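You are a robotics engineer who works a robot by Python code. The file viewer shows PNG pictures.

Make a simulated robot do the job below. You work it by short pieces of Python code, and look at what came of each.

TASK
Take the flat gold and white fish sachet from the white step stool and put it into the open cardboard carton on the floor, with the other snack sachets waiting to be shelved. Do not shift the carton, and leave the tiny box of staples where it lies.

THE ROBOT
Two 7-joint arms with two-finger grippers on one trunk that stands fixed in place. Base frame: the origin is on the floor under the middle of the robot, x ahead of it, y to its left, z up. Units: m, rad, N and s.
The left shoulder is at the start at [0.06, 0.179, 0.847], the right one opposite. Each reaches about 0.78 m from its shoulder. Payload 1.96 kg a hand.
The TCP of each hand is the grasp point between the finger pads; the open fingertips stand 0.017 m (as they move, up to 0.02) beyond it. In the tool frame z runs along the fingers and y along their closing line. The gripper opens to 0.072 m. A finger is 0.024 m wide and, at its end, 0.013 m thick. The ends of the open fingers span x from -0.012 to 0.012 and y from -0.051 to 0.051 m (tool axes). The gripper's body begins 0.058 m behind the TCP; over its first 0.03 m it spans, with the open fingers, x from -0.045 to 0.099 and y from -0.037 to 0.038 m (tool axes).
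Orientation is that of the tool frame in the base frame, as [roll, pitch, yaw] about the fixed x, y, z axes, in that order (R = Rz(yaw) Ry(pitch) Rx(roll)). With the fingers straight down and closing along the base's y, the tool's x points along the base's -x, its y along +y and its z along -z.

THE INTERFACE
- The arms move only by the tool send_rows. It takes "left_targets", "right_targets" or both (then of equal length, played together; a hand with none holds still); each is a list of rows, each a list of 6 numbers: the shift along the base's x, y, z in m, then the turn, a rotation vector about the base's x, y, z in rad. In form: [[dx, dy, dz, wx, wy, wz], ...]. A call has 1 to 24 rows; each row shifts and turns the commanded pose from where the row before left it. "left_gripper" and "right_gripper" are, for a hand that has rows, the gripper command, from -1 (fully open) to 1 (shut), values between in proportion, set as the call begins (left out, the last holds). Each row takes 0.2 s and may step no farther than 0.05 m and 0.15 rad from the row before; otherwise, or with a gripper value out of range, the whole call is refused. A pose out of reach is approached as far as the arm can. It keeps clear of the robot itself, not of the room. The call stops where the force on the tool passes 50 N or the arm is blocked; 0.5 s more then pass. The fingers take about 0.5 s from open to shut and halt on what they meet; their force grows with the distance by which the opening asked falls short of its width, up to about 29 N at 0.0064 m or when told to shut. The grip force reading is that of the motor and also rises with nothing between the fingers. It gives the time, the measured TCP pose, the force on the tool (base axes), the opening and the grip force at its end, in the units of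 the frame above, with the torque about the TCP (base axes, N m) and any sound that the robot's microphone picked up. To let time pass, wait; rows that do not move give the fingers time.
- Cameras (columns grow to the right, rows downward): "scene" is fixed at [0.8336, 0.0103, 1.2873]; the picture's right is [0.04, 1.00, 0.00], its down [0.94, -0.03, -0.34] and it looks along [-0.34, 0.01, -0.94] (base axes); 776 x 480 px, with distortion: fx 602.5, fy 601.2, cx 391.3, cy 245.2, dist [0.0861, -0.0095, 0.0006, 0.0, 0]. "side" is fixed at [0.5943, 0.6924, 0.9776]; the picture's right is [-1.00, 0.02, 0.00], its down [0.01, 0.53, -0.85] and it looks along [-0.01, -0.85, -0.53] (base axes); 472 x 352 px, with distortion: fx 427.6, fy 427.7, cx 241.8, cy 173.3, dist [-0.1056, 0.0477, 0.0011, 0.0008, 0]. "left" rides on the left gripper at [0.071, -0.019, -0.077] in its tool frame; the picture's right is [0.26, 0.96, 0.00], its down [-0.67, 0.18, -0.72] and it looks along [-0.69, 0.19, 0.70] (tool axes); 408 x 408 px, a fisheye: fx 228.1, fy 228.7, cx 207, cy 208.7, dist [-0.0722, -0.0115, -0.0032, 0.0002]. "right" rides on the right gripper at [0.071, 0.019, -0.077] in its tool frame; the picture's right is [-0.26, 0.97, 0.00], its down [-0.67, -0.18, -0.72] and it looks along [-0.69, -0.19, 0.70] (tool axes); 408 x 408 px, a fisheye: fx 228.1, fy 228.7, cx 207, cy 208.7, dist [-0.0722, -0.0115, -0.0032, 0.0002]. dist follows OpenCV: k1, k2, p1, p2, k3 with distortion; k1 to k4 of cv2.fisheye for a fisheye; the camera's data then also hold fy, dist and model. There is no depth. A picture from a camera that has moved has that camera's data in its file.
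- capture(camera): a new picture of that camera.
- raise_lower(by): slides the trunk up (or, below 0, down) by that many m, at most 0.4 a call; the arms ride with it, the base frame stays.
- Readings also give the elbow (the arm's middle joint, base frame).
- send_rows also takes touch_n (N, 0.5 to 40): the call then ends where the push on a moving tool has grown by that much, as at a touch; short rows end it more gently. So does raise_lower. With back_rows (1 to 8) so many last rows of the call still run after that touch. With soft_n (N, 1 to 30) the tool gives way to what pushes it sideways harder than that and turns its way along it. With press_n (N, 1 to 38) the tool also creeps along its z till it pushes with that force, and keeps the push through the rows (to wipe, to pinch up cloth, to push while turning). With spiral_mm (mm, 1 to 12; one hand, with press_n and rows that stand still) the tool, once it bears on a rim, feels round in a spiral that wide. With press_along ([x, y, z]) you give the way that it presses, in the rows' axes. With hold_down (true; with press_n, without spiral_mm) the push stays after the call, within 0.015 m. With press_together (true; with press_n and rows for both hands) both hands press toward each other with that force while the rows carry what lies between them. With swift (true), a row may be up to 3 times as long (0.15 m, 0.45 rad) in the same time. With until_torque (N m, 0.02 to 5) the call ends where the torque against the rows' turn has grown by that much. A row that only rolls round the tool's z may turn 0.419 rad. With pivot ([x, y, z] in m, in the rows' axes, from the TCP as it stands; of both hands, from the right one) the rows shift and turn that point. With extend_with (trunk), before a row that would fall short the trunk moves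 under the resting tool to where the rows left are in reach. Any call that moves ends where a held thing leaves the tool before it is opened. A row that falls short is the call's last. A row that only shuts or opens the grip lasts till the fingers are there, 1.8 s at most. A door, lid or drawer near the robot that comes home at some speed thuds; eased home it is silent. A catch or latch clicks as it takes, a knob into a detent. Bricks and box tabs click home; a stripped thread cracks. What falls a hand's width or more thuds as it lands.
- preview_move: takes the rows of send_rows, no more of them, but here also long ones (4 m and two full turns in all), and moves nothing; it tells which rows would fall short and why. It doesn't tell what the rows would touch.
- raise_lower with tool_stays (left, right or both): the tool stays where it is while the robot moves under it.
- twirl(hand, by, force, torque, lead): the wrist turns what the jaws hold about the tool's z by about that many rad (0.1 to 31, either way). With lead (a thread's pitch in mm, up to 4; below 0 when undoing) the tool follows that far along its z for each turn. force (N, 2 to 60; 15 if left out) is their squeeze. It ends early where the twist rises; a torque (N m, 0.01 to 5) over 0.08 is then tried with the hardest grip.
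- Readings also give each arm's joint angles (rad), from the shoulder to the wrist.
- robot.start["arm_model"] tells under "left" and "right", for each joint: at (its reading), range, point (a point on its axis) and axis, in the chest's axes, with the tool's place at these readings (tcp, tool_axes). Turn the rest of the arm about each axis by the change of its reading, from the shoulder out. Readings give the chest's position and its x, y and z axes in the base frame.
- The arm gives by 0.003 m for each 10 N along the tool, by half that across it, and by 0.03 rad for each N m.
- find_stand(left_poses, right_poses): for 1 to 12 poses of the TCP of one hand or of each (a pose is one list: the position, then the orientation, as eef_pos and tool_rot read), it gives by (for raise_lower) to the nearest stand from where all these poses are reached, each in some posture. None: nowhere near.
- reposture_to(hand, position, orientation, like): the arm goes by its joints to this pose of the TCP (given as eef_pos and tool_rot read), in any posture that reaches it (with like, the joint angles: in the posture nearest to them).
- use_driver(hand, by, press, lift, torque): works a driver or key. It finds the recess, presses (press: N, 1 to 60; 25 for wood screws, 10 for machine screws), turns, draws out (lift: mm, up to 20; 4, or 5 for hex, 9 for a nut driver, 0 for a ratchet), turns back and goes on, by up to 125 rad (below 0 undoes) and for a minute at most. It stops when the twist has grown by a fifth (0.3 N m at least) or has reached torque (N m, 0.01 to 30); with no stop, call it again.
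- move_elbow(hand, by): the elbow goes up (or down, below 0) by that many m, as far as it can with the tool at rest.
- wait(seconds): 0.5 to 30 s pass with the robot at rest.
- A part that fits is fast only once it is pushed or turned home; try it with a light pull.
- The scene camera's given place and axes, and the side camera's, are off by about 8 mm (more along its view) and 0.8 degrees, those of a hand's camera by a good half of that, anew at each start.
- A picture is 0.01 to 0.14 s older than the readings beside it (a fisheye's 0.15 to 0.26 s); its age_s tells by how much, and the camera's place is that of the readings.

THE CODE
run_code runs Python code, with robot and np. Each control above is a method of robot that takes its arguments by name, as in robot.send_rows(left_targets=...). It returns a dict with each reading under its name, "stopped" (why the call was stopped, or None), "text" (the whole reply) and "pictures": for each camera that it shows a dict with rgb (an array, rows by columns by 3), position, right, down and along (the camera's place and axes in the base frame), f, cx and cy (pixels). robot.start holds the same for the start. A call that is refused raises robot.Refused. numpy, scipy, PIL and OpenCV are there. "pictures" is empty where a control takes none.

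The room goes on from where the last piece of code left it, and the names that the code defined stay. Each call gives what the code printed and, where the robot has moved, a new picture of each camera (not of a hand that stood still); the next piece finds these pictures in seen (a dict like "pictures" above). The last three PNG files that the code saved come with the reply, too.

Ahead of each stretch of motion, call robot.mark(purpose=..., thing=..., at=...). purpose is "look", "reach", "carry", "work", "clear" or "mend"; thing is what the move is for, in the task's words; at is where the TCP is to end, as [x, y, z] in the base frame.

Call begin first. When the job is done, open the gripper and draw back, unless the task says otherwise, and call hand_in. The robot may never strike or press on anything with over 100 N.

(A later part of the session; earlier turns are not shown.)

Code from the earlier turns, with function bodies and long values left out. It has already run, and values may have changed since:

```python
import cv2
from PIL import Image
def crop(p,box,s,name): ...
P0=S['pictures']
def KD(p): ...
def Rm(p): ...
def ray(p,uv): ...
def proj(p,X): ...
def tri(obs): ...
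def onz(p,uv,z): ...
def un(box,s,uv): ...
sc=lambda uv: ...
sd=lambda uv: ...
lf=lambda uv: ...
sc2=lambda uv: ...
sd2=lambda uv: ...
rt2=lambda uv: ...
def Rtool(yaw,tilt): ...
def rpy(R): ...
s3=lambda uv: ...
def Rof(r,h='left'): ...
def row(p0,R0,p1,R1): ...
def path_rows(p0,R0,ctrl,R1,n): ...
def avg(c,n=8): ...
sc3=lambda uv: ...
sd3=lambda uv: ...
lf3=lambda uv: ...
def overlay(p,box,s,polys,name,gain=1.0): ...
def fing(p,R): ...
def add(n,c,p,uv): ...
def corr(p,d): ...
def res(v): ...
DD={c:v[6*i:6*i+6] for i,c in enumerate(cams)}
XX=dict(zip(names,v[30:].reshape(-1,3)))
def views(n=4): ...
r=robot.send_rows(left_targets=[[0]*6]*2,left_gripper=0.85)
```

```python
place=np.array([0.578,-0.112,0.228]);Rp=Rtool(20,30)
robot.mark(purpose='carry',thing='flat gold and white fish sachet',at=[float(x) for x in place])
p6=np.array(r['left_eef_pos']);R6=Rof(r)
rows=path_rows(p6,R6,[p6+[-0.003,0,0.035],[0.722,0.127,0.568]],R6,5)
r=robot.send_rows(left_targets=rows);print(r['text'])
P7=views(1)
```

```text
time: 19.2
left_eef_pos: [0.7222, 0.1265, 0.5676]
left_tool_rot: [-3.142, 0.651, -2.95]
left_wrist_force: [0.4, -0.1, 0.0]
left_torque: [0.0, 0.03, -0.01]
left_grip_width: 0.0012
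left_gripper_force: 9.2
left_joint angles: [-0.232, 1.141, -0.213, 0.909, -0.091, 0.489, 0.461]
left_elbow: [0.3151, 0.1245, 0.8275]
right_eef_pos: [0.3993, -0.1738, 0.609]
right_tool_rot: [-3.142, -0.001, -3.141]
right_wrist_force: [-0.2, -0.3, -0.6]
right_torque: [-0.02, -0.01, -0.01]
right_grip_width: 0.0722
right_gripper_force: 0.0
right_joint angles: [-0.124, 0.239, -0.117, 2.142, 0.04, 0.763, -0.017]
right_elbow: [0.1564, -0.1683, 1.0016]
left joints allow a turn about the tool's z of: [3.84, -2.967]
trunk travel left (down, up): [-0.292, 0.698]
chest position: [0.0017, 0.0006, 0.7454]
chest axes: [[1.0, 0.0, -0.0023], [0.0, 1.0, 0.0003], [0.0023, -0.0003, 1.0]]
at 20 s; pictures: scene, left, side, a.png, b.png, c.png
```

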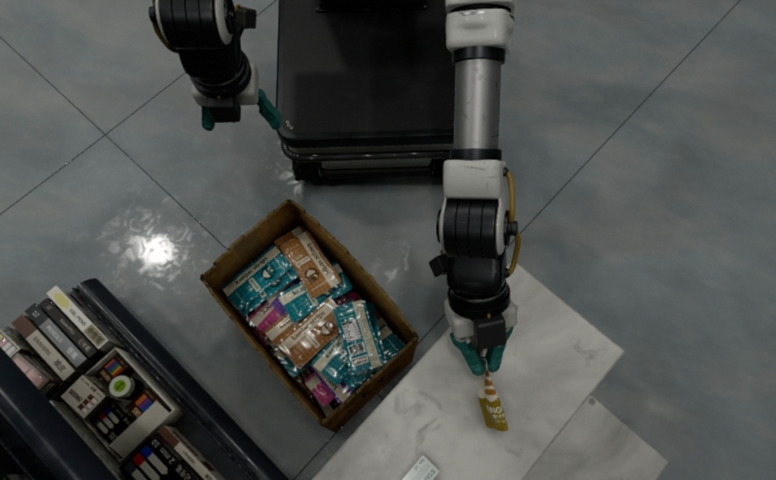

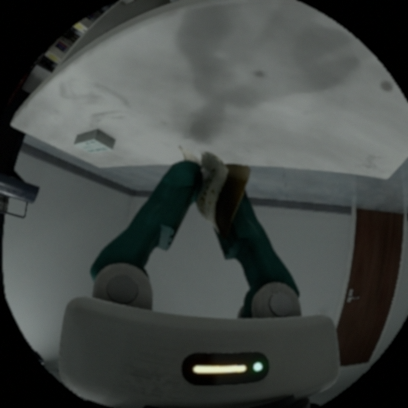

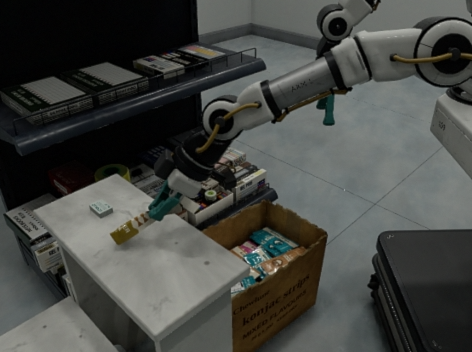

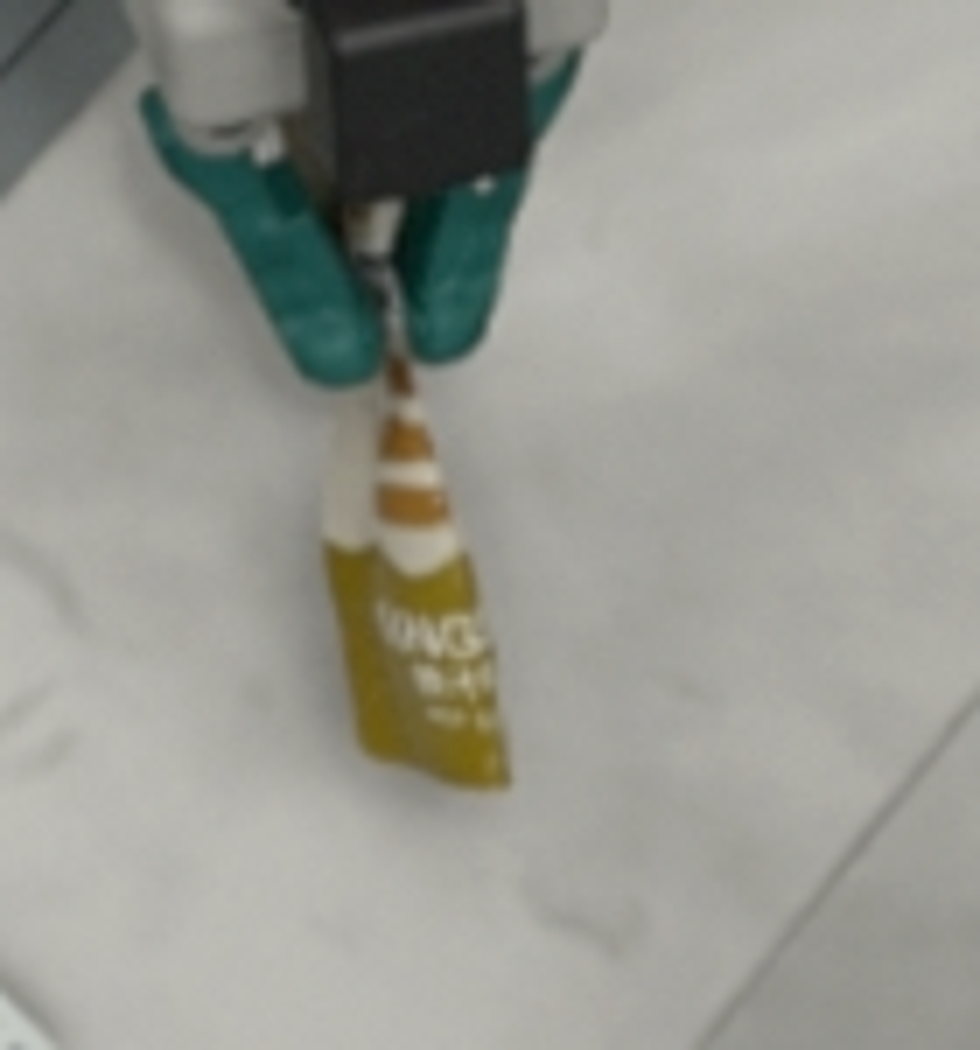

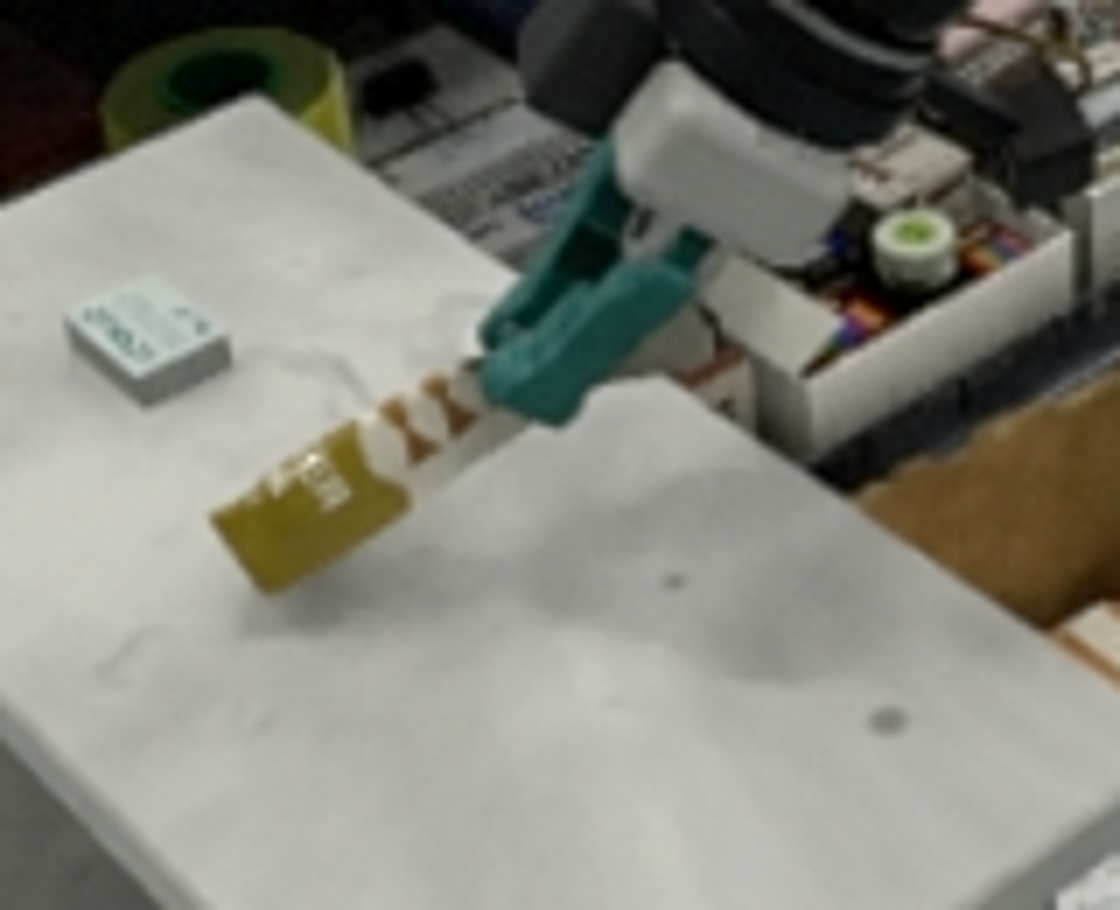

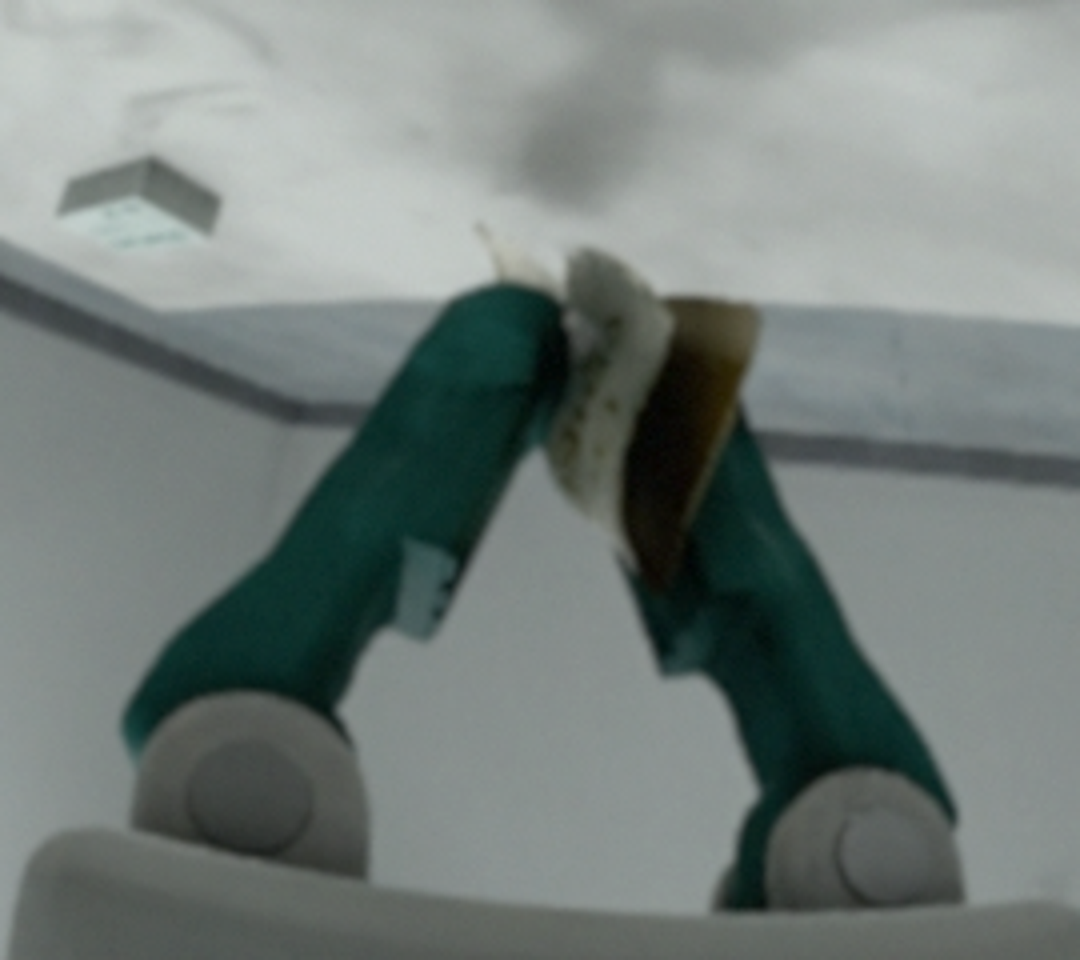

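```python
sa=lambda uv:un((430,320),7,uv); sb=lambda uv:un((80,160),7,uv); sl=lambda uv:un((60,90),4,uv)
C7={c:corr(P7[c],DD[c]) for c in P7}
print(tri([(C7['scene'],sa((365,755))),(C7['left'],sl((480,225)))]))
print(tri([(C7['scene'],sa((500,730))),(C7['side'],sb((270,595)))]))
print(tri([(C7['scene'],sa((490,788))),(C7['side'],sb((210,520)))]))
q=robot.capture(camera='left')['pictures']['left']
print(np.abs(cv2.GaussianBlur(q['rgb'],(5,5),0).astype(int)-cv2.GaussianBlur(P7['left']['rgb'],(5,5),0)).max())
p7=np.array(r['left_eef_pos']);R7=Rof(r)
Rp=Rtool(20,35)
over=np.array([0.572,-0.115,0.50])
rowsL=path_rows(p7,R7,[[0.68,0.07,0.62],[0.585,-0.10,0.60],over],Rp,15)
pr=np.array(r['right_eef_pos']);RR=Rof(r,'right')
rowsR=path_rows(pr,RR,[[0.335,-0.35,pr[2]]],RR,9)+[[0.]*6]*6
print(robot.preview_move(left_targets=rowsL+[[0,0,-0.05,0,0,0]],right_targets=rowsR+[[0]*6])['text'])
```

```text
(array([0.7978, 0.1281, 0.5136]), [0.0011897975196750168, 0.0011897975196749826])
(array([0.7938, 0.1519, 0.5078]), [0.0004880961845403639, 0.00048809618454035835])
(array([0.8052, 0.1462, 0.5265]), [0.0005793559760743178, 0.0005793559760741114])
12
every row is in reach
at 20 s; pictures: scene, side
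```

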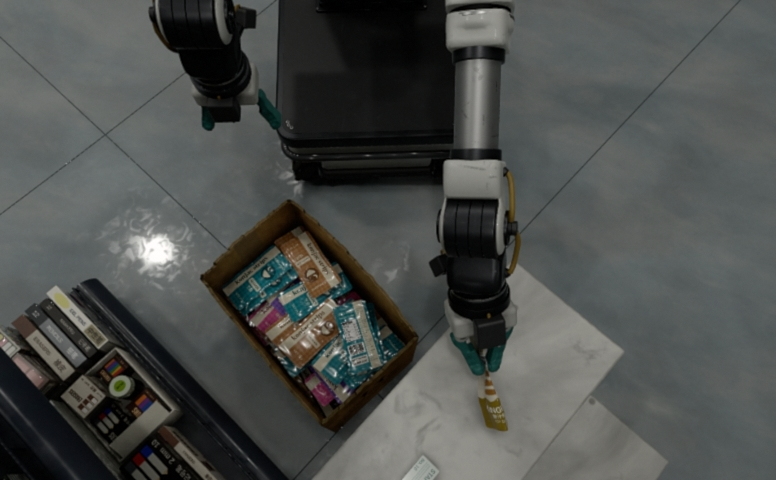

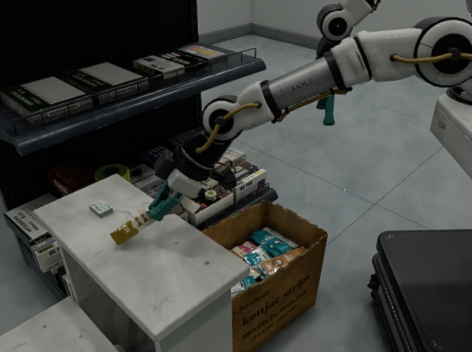

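```python
robot.mark(purpose='carry',thing='flat gold and white fish sachet',at=[0.572,-0.115,0.24])
r=robot.send_rows(left_targets=rowsL,right_targets=rowsR);print(r['text'])
P8={c:avg(c,1) for c in ('scene','side','left')}
rim=[([XX[k] for k in('c1','c2','c3','c4')],'cyan')]
overlay(corr(P8['scene'],DD['scene']),(160,120,460,450),3,rim,'a.png',1.2)
overlay(corr(P8['side'],DD['side']),(150,60,400,352),4,rim,'b.png',1.2)
overlay(corr(P8['left'],DD['left']),(0,0,408,408),2,[],'c.png',1.3)
```

```text
time: 23.6
left_eef_pos: [0.5713, -0.1152, 0.5004]
left_tool_rot: [3.137, 0.605, -2.798]
left_wrist_force: [0.5, 0.0, -0.1]
left_torque: [0.01, -0.01, 0.0]
left_grip_width: 0.0016
left_gripper_force: 9.3
left_joint angles: [-0.962, 1.222, -0.522, 1.096, -0.119, 0.623, 1.265]
left_elbow: [0.2235, -0.0286, 0.8113]
right_eef_pos: [0.3348, -0.3498, 0.6103]
right_tool_rot: [3.14, -0.001, -3.141]
right_wrist_force: [-0.1, -0.6, 0.1]
right_torque: [-0.01, -0.04, 0.0]
right_grip_width: 0.0722
right_gripper_force: 0.0
right_joint angles: [0.262, 0.197, -0.309, 2.206, 0.087, 0.75, -0.628]
right_elbow: [0.1388, -0.209, 1.0061]
left joints allow a turn about the tool's z of: [4.712, -2.094]
right joints allow a turn about the tool's z of: [4.189, -2.443]
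trunk travel left (down, up): [-0.292, 0.698]
chest position: [0.0009, -0.0018, 0.746]
chest axes: [[1.0, 0.0, -0.0017], [0.0, 1.0, 0.0015], [0.0017, -0.0015, 1.0]]
at 24 s; pictures: scene, right, left, side, a.png, b.png, c.png
```

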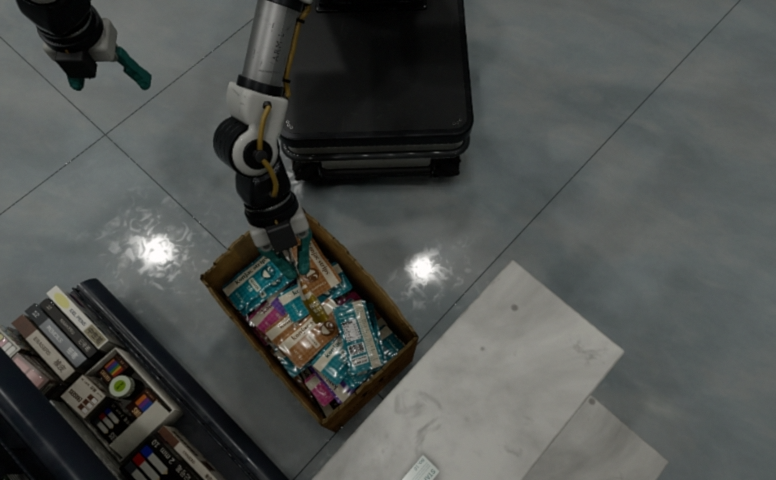

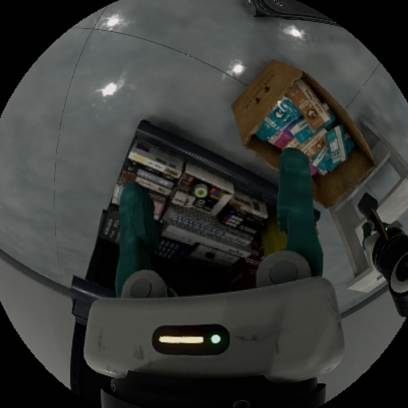

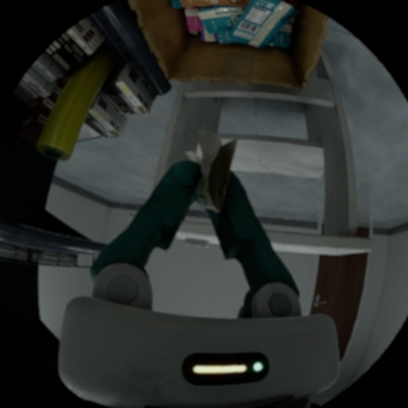

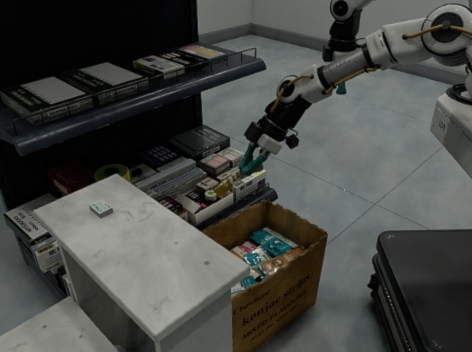

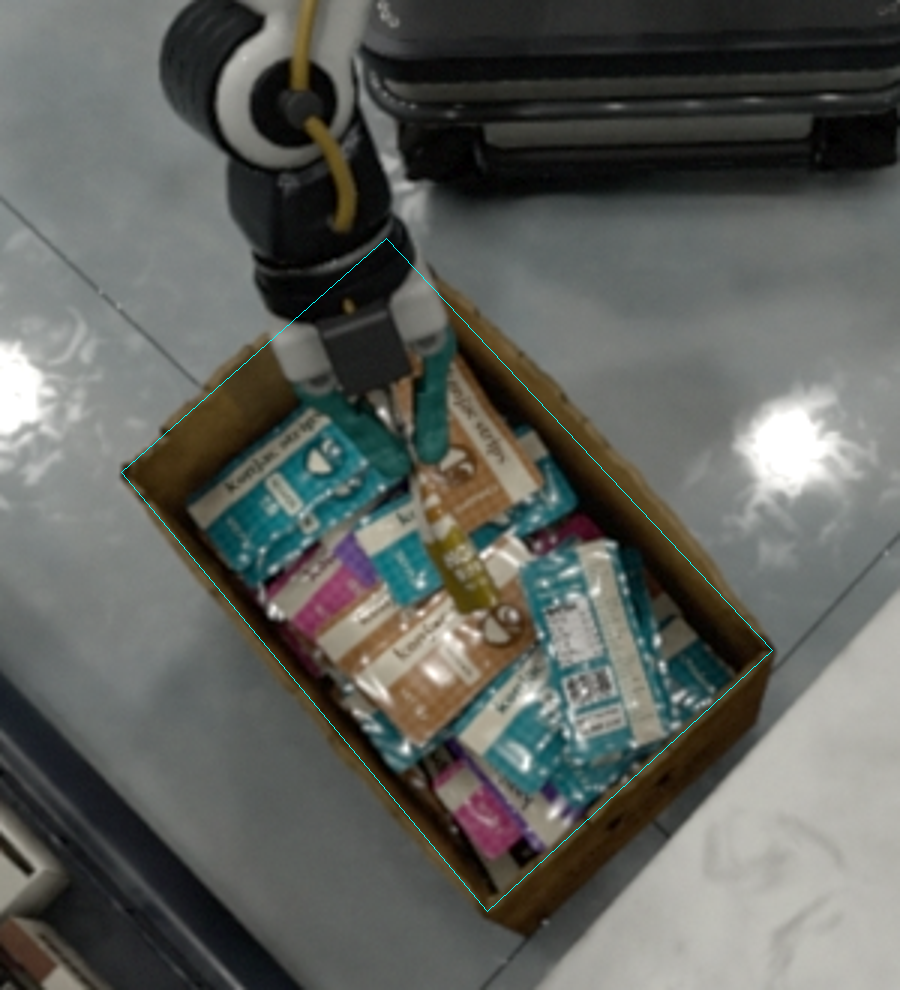

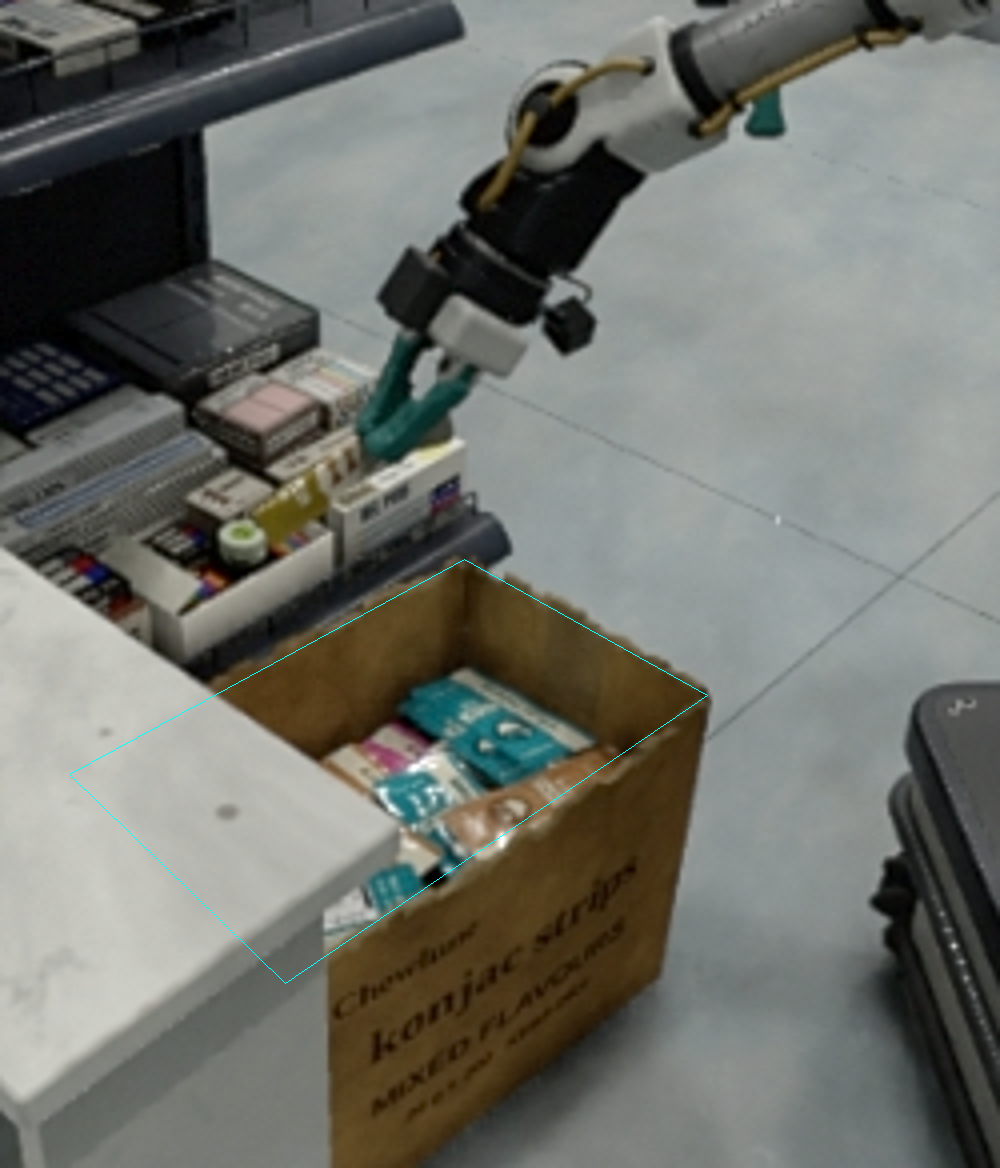

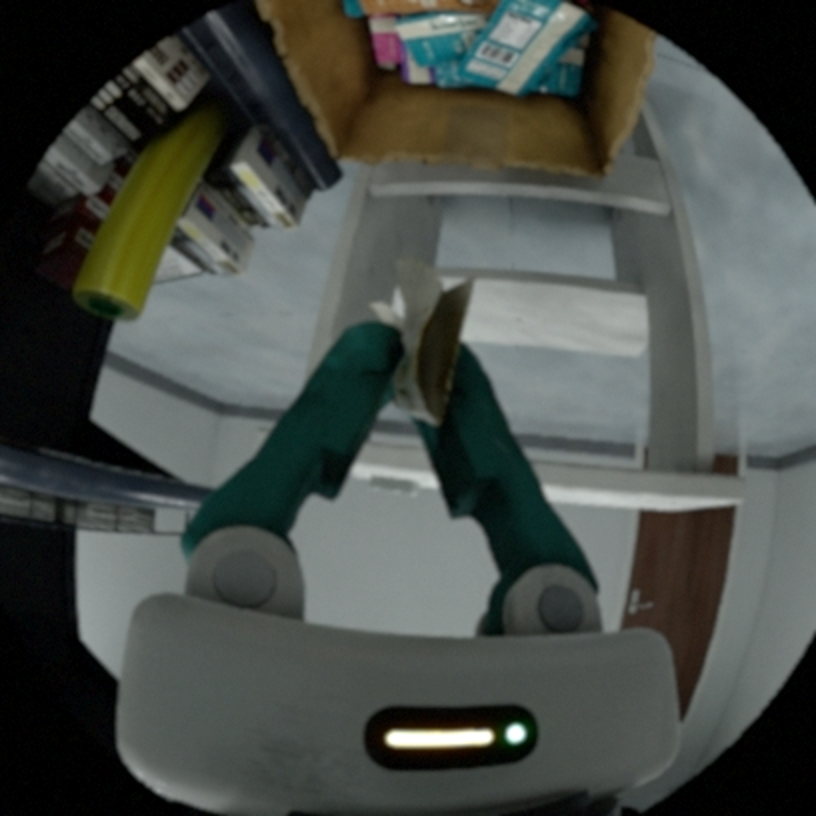

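```python
r=robot.raise_lower(by=-0.263);print(r['text'])
def views2():
    P={c:avg(c,1) for c in ('scene','side','left')}
    overlay(corr(P['scene'],DD['scene']),(160,150,460,450),4,rim,'a.png',1.2)
    overlay(corr(P['side'],DD['side']),(180,130,400,352),4,rim,'b.png',1.2)
    overlay(corr(P['left'],DD['left']),(0,0,408,408),2,[],'c.png',1.3)
    return P
P9=views2()
```

```text
time: 28.0
left_eef_pos: [0.5723, -0.1148, 0.2381]
left_tool_rot: [3.137, 0.605, -2.798]
left_wrist_force: [-0.1, 0.5, -0.5]
left_torque: [0.02, 0.0, 0.01]
left_grip_width: 0.0016
left_gripper_force: 9.6
left_joint angles: [-0.96, 1.223, -0.518, 1.094, -0.124, 0.623, 1.267]
left_elbow: [0.224, -0.0294, 0.5508]
right_eef_pos: [0.3358, -0.3491, 0.3488]
right_tool_rot: [3.14, -0.001, -3.141]
right_wrist_force: [-0.1, -0.8, 0.4]
right_torque: [0.02, -0.01, 0.03]
right_grip_width: 0.0722
right_gripper_force: 0.0
right_joint angles: [0.258, 0.197, -0.312, 2.206, 0.087, 0.749, -0.628]
right_elbow: [0.1396, -0.2118, 0.7443]
trunk travel left (down, up): [-0.029, 0.961]
chest position: [-0.0001, -0.001, 0.4831]
chest axes: [[1.0, 0.0, -0.0017], [0.0, 1.0, 0.0015], [0.0017, -0.0015, 1.0]]
at 28 s; pictures: scene, right, left, side, a.png, b.png, c.png
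```

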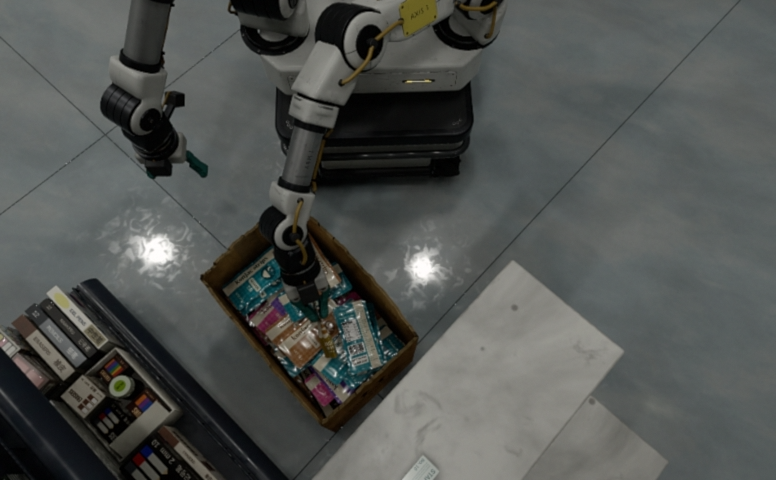

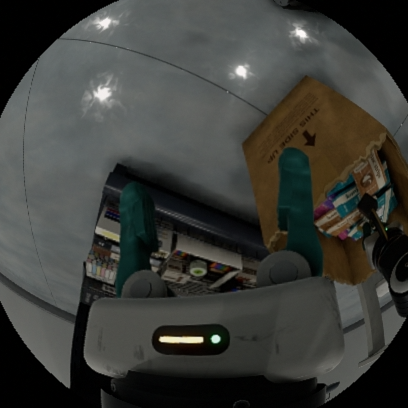

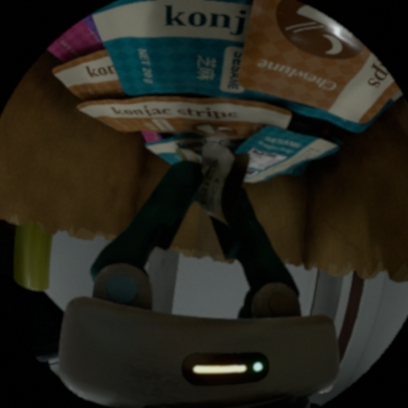

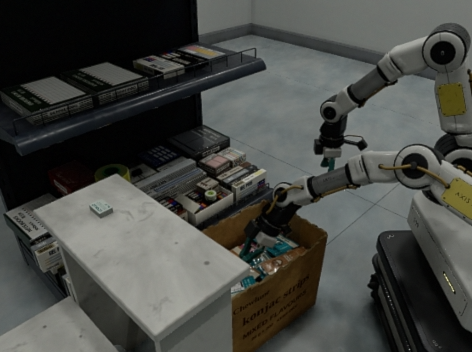

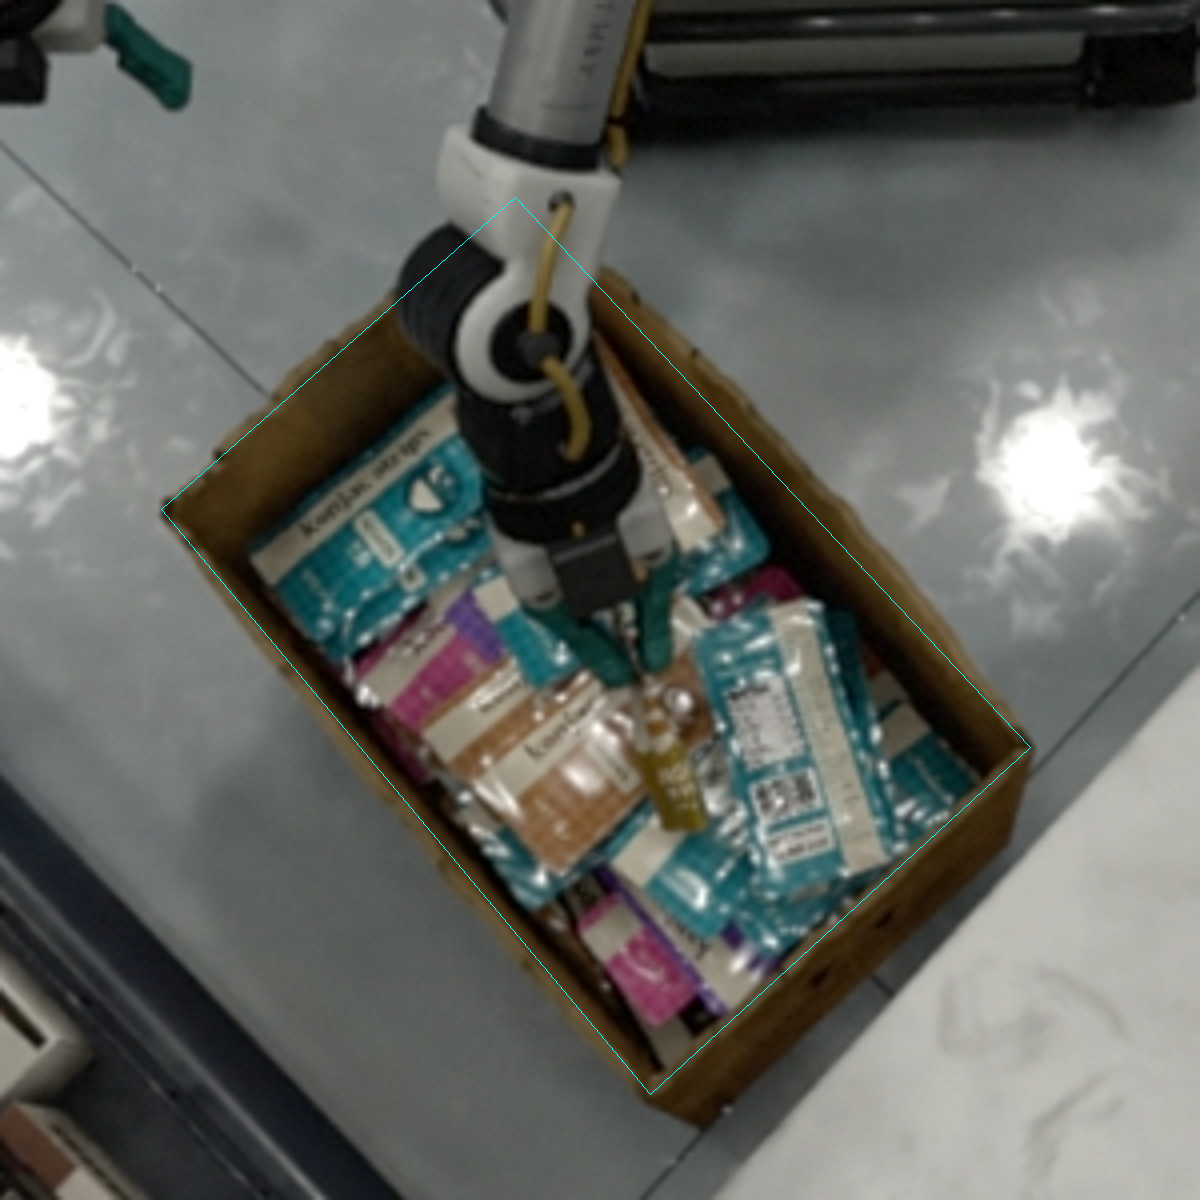

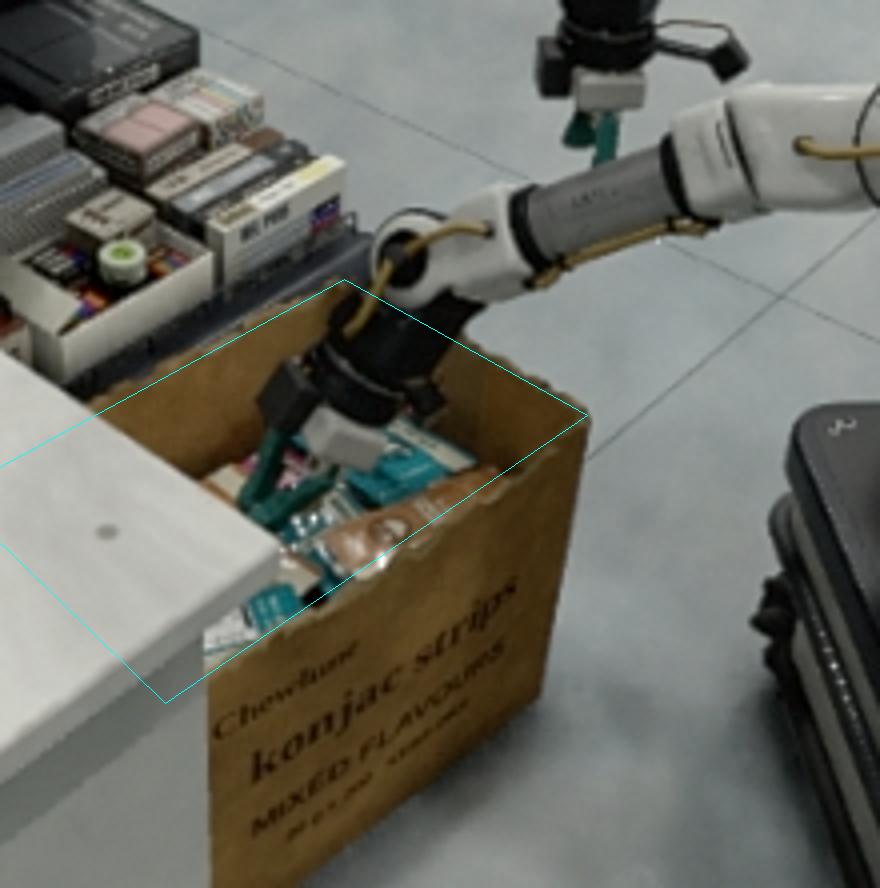

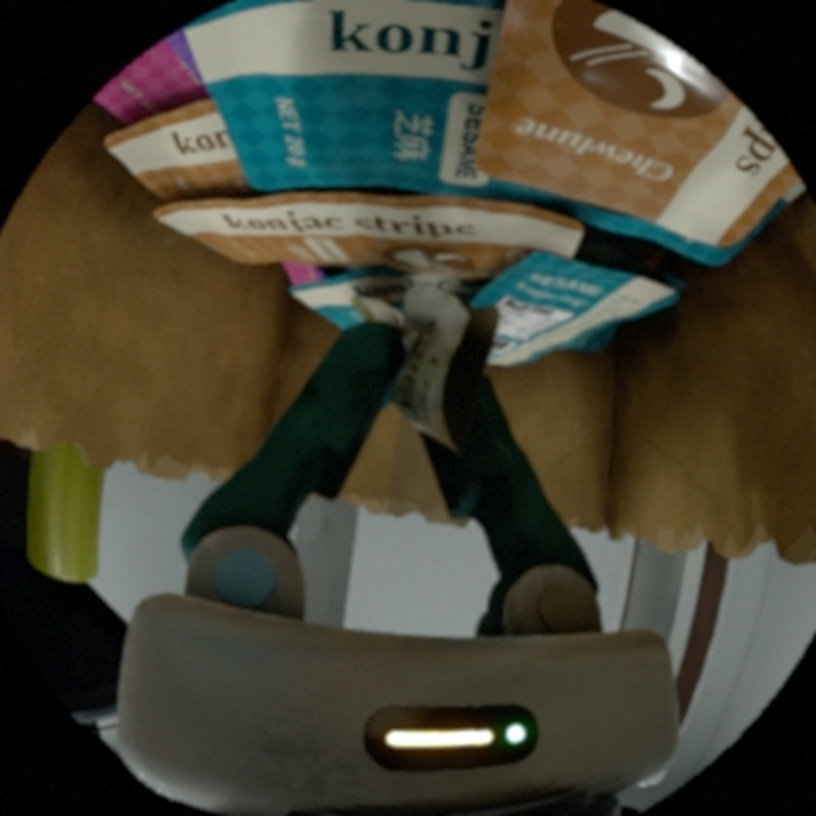

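```python
robot.mark(purpose='carry',thing='flat gold and white fish sachet',at=[0.568,-0.116,0.225])
r=robot.send_rows(left_targets=[[-0.002,-0.0007,-0.007,0,0,0],[-0.002,-0.0007,-0.006,0,0,0]]);print(r['left_eef_pos'],r['left_wrist_force'],r['stopped'])
robot.mark(purpose='clear',thing='flat gold and white fish sachet',at=[0.568,-0.116,0.475])
r=robot.send_rows(left_targets=[[0]*6]*2,left_gripper=-1);print(r['text'])
P10=views2()
```

```text
[0.5679, -0.1169, 0.2246] [0.2, -0.4, -0.4] None
time: 30.3
left_eef_pos: [0.5678, -0.1168, 0.2248]
left_tool_rot: [-3.14, 0.612, -2.795]
left_wrist_force: [-0.1, -0.4, 0.2]
left_mean force: [-0.21, -0.04, 0.02]
left_torque: [0.02, 0.01, 0.01]
left_grip_width: 0.0716
left_gripper_force: 0.0
left_joint angles: [-0.974, 1.248, -0.525, 1.103, -0.122, 0.593, 1.295]
left_elbow: [0.2231, -0.0338, 0.5453]
right_eef_pos: [0.3361, -0.3494, 0.3484]
right_tool_rot: [3.14, -0.001, -3.141]
right_wrist_force: [0.1, 0.4, -1.5]
right_mean force: [-0.16, -0.23, -0.18]
right_torque: [-0.01, 0.0, -0.02]
right_grip_width: 0.0722
right_gripper_force: 0.0
right_joint angles: [0.258, 0.199, -0.312, 2.204, 0.089, 0.749, -0.63]
right_elbow: [0.1409, -0.213, 0.7449]
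left joints allow a turn about the tool's z of: [4.712, -2.094]
trunk travel left (down, up): [-0.029, 0.961]
chest position: [-0.0001, -0.001, 0.4831]
chest axes: [[1.0, 0.0, -0.0017], [0.0, 1.0, 0.0015], [0.0017, -0.0015, 1.0]]
at 31 s; pictures: scene, left, side, a.png, b.png, c.png
```

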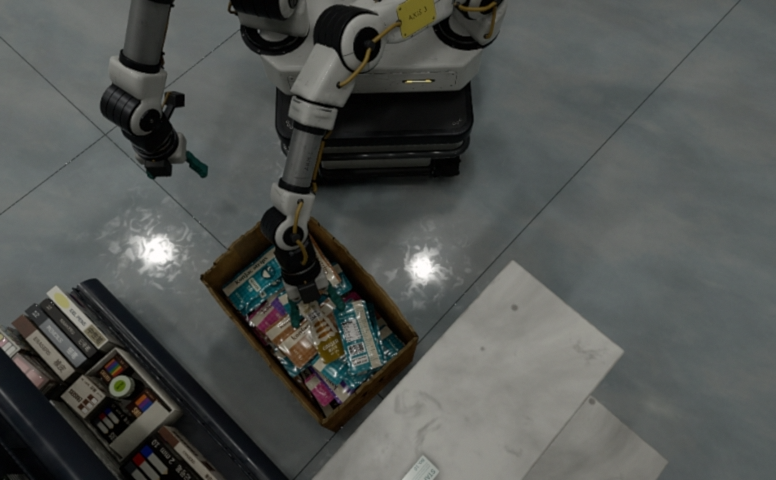

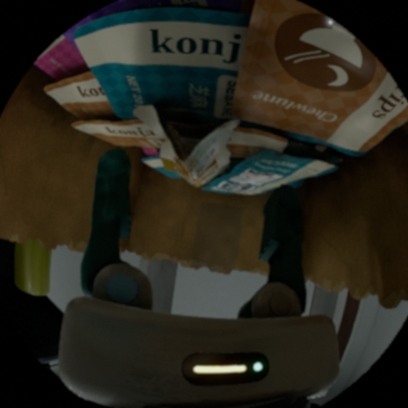

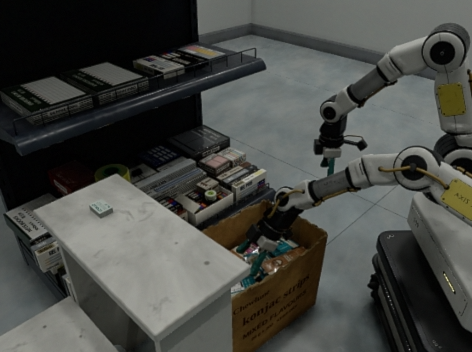

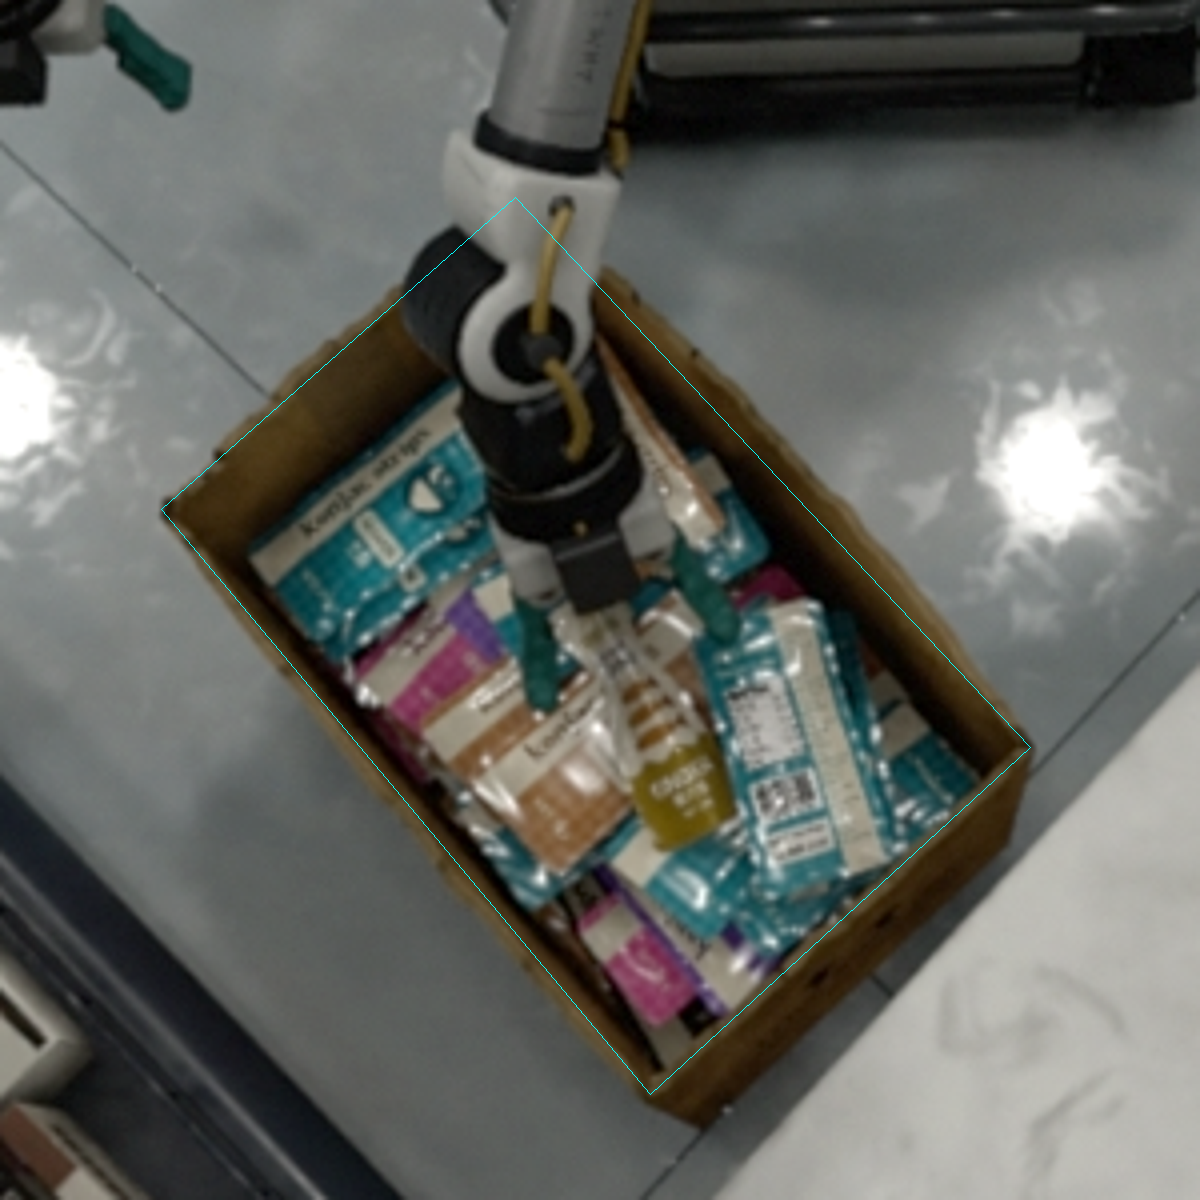

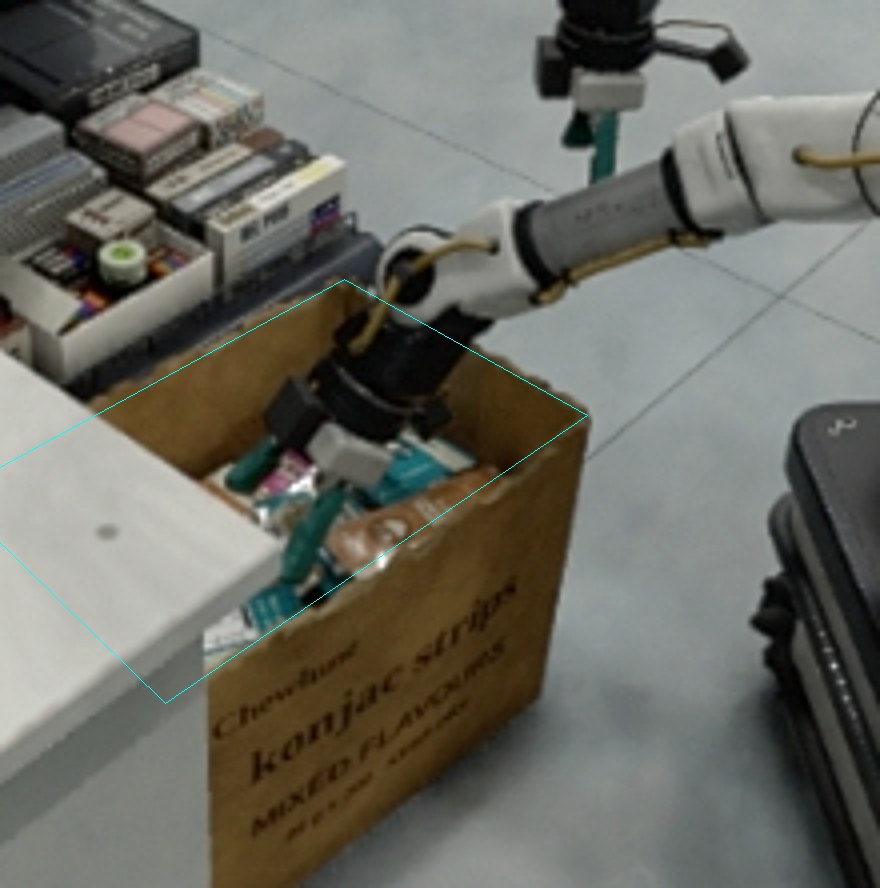

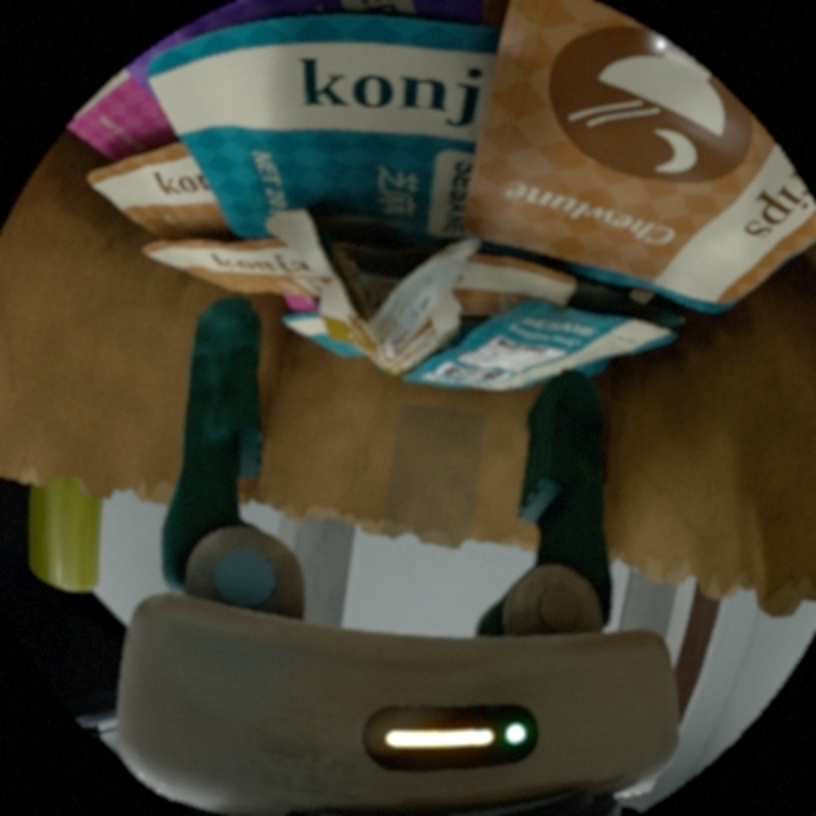

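```python
r=robot.raise_lower(by=0.25);print(r['text'])
P11=views2()
Image.fromarray(np.vstack([P0['scene']['rgb'],P11['scene']['rgb']])).save('c.png')
```

```text
time: 34.7
left_eef_pos: [0.5668, -0.1146, 0.474]
left_tool_rot: [-3.14, 0.612, -2.795]
left_wrist_force: [0.6, -0.1, 0.1]
left_torque: [0.03, 0.01, -0.01]
left_grip_width: 0.0716
left_gripper_force: 0.1
left_joint angles: [-0.974, 1.244, -0.524, 1.108, -0.124, 0.59, 1.295]
left_elbow: [0.2249, -0.0308, 0.7927]
right_eef_pos: [0.3343, -0.3509, 0.596]
right_tool_rot: [3.14, -0.001, -3.141]
right_wrist_force: [0.1, 1.4, -0.1]
right_torque: [0.0, 0.0, 0.01]
right_grip_width: 0.0722
right_gripper_force: 0.0
right_joint angles: [0.257, 0.195, -0.314, 2.206, 0.087, 0.75, -0.63]
right_elbow: [0.1392, -0.2083, 0.9899]
trunk travel left (down, up): [-0.279, 0.711]
chest position: [0.0006, -0.0021, 0.7329]
chest axes: [[1.0, 0.0, -0.0016], [0.0, 1.0, 0.0014], [0.0016, -0.0014, 1.0]]
at 35 s; pictures: scene, right, left, side, a.png, b.png, c.png
```

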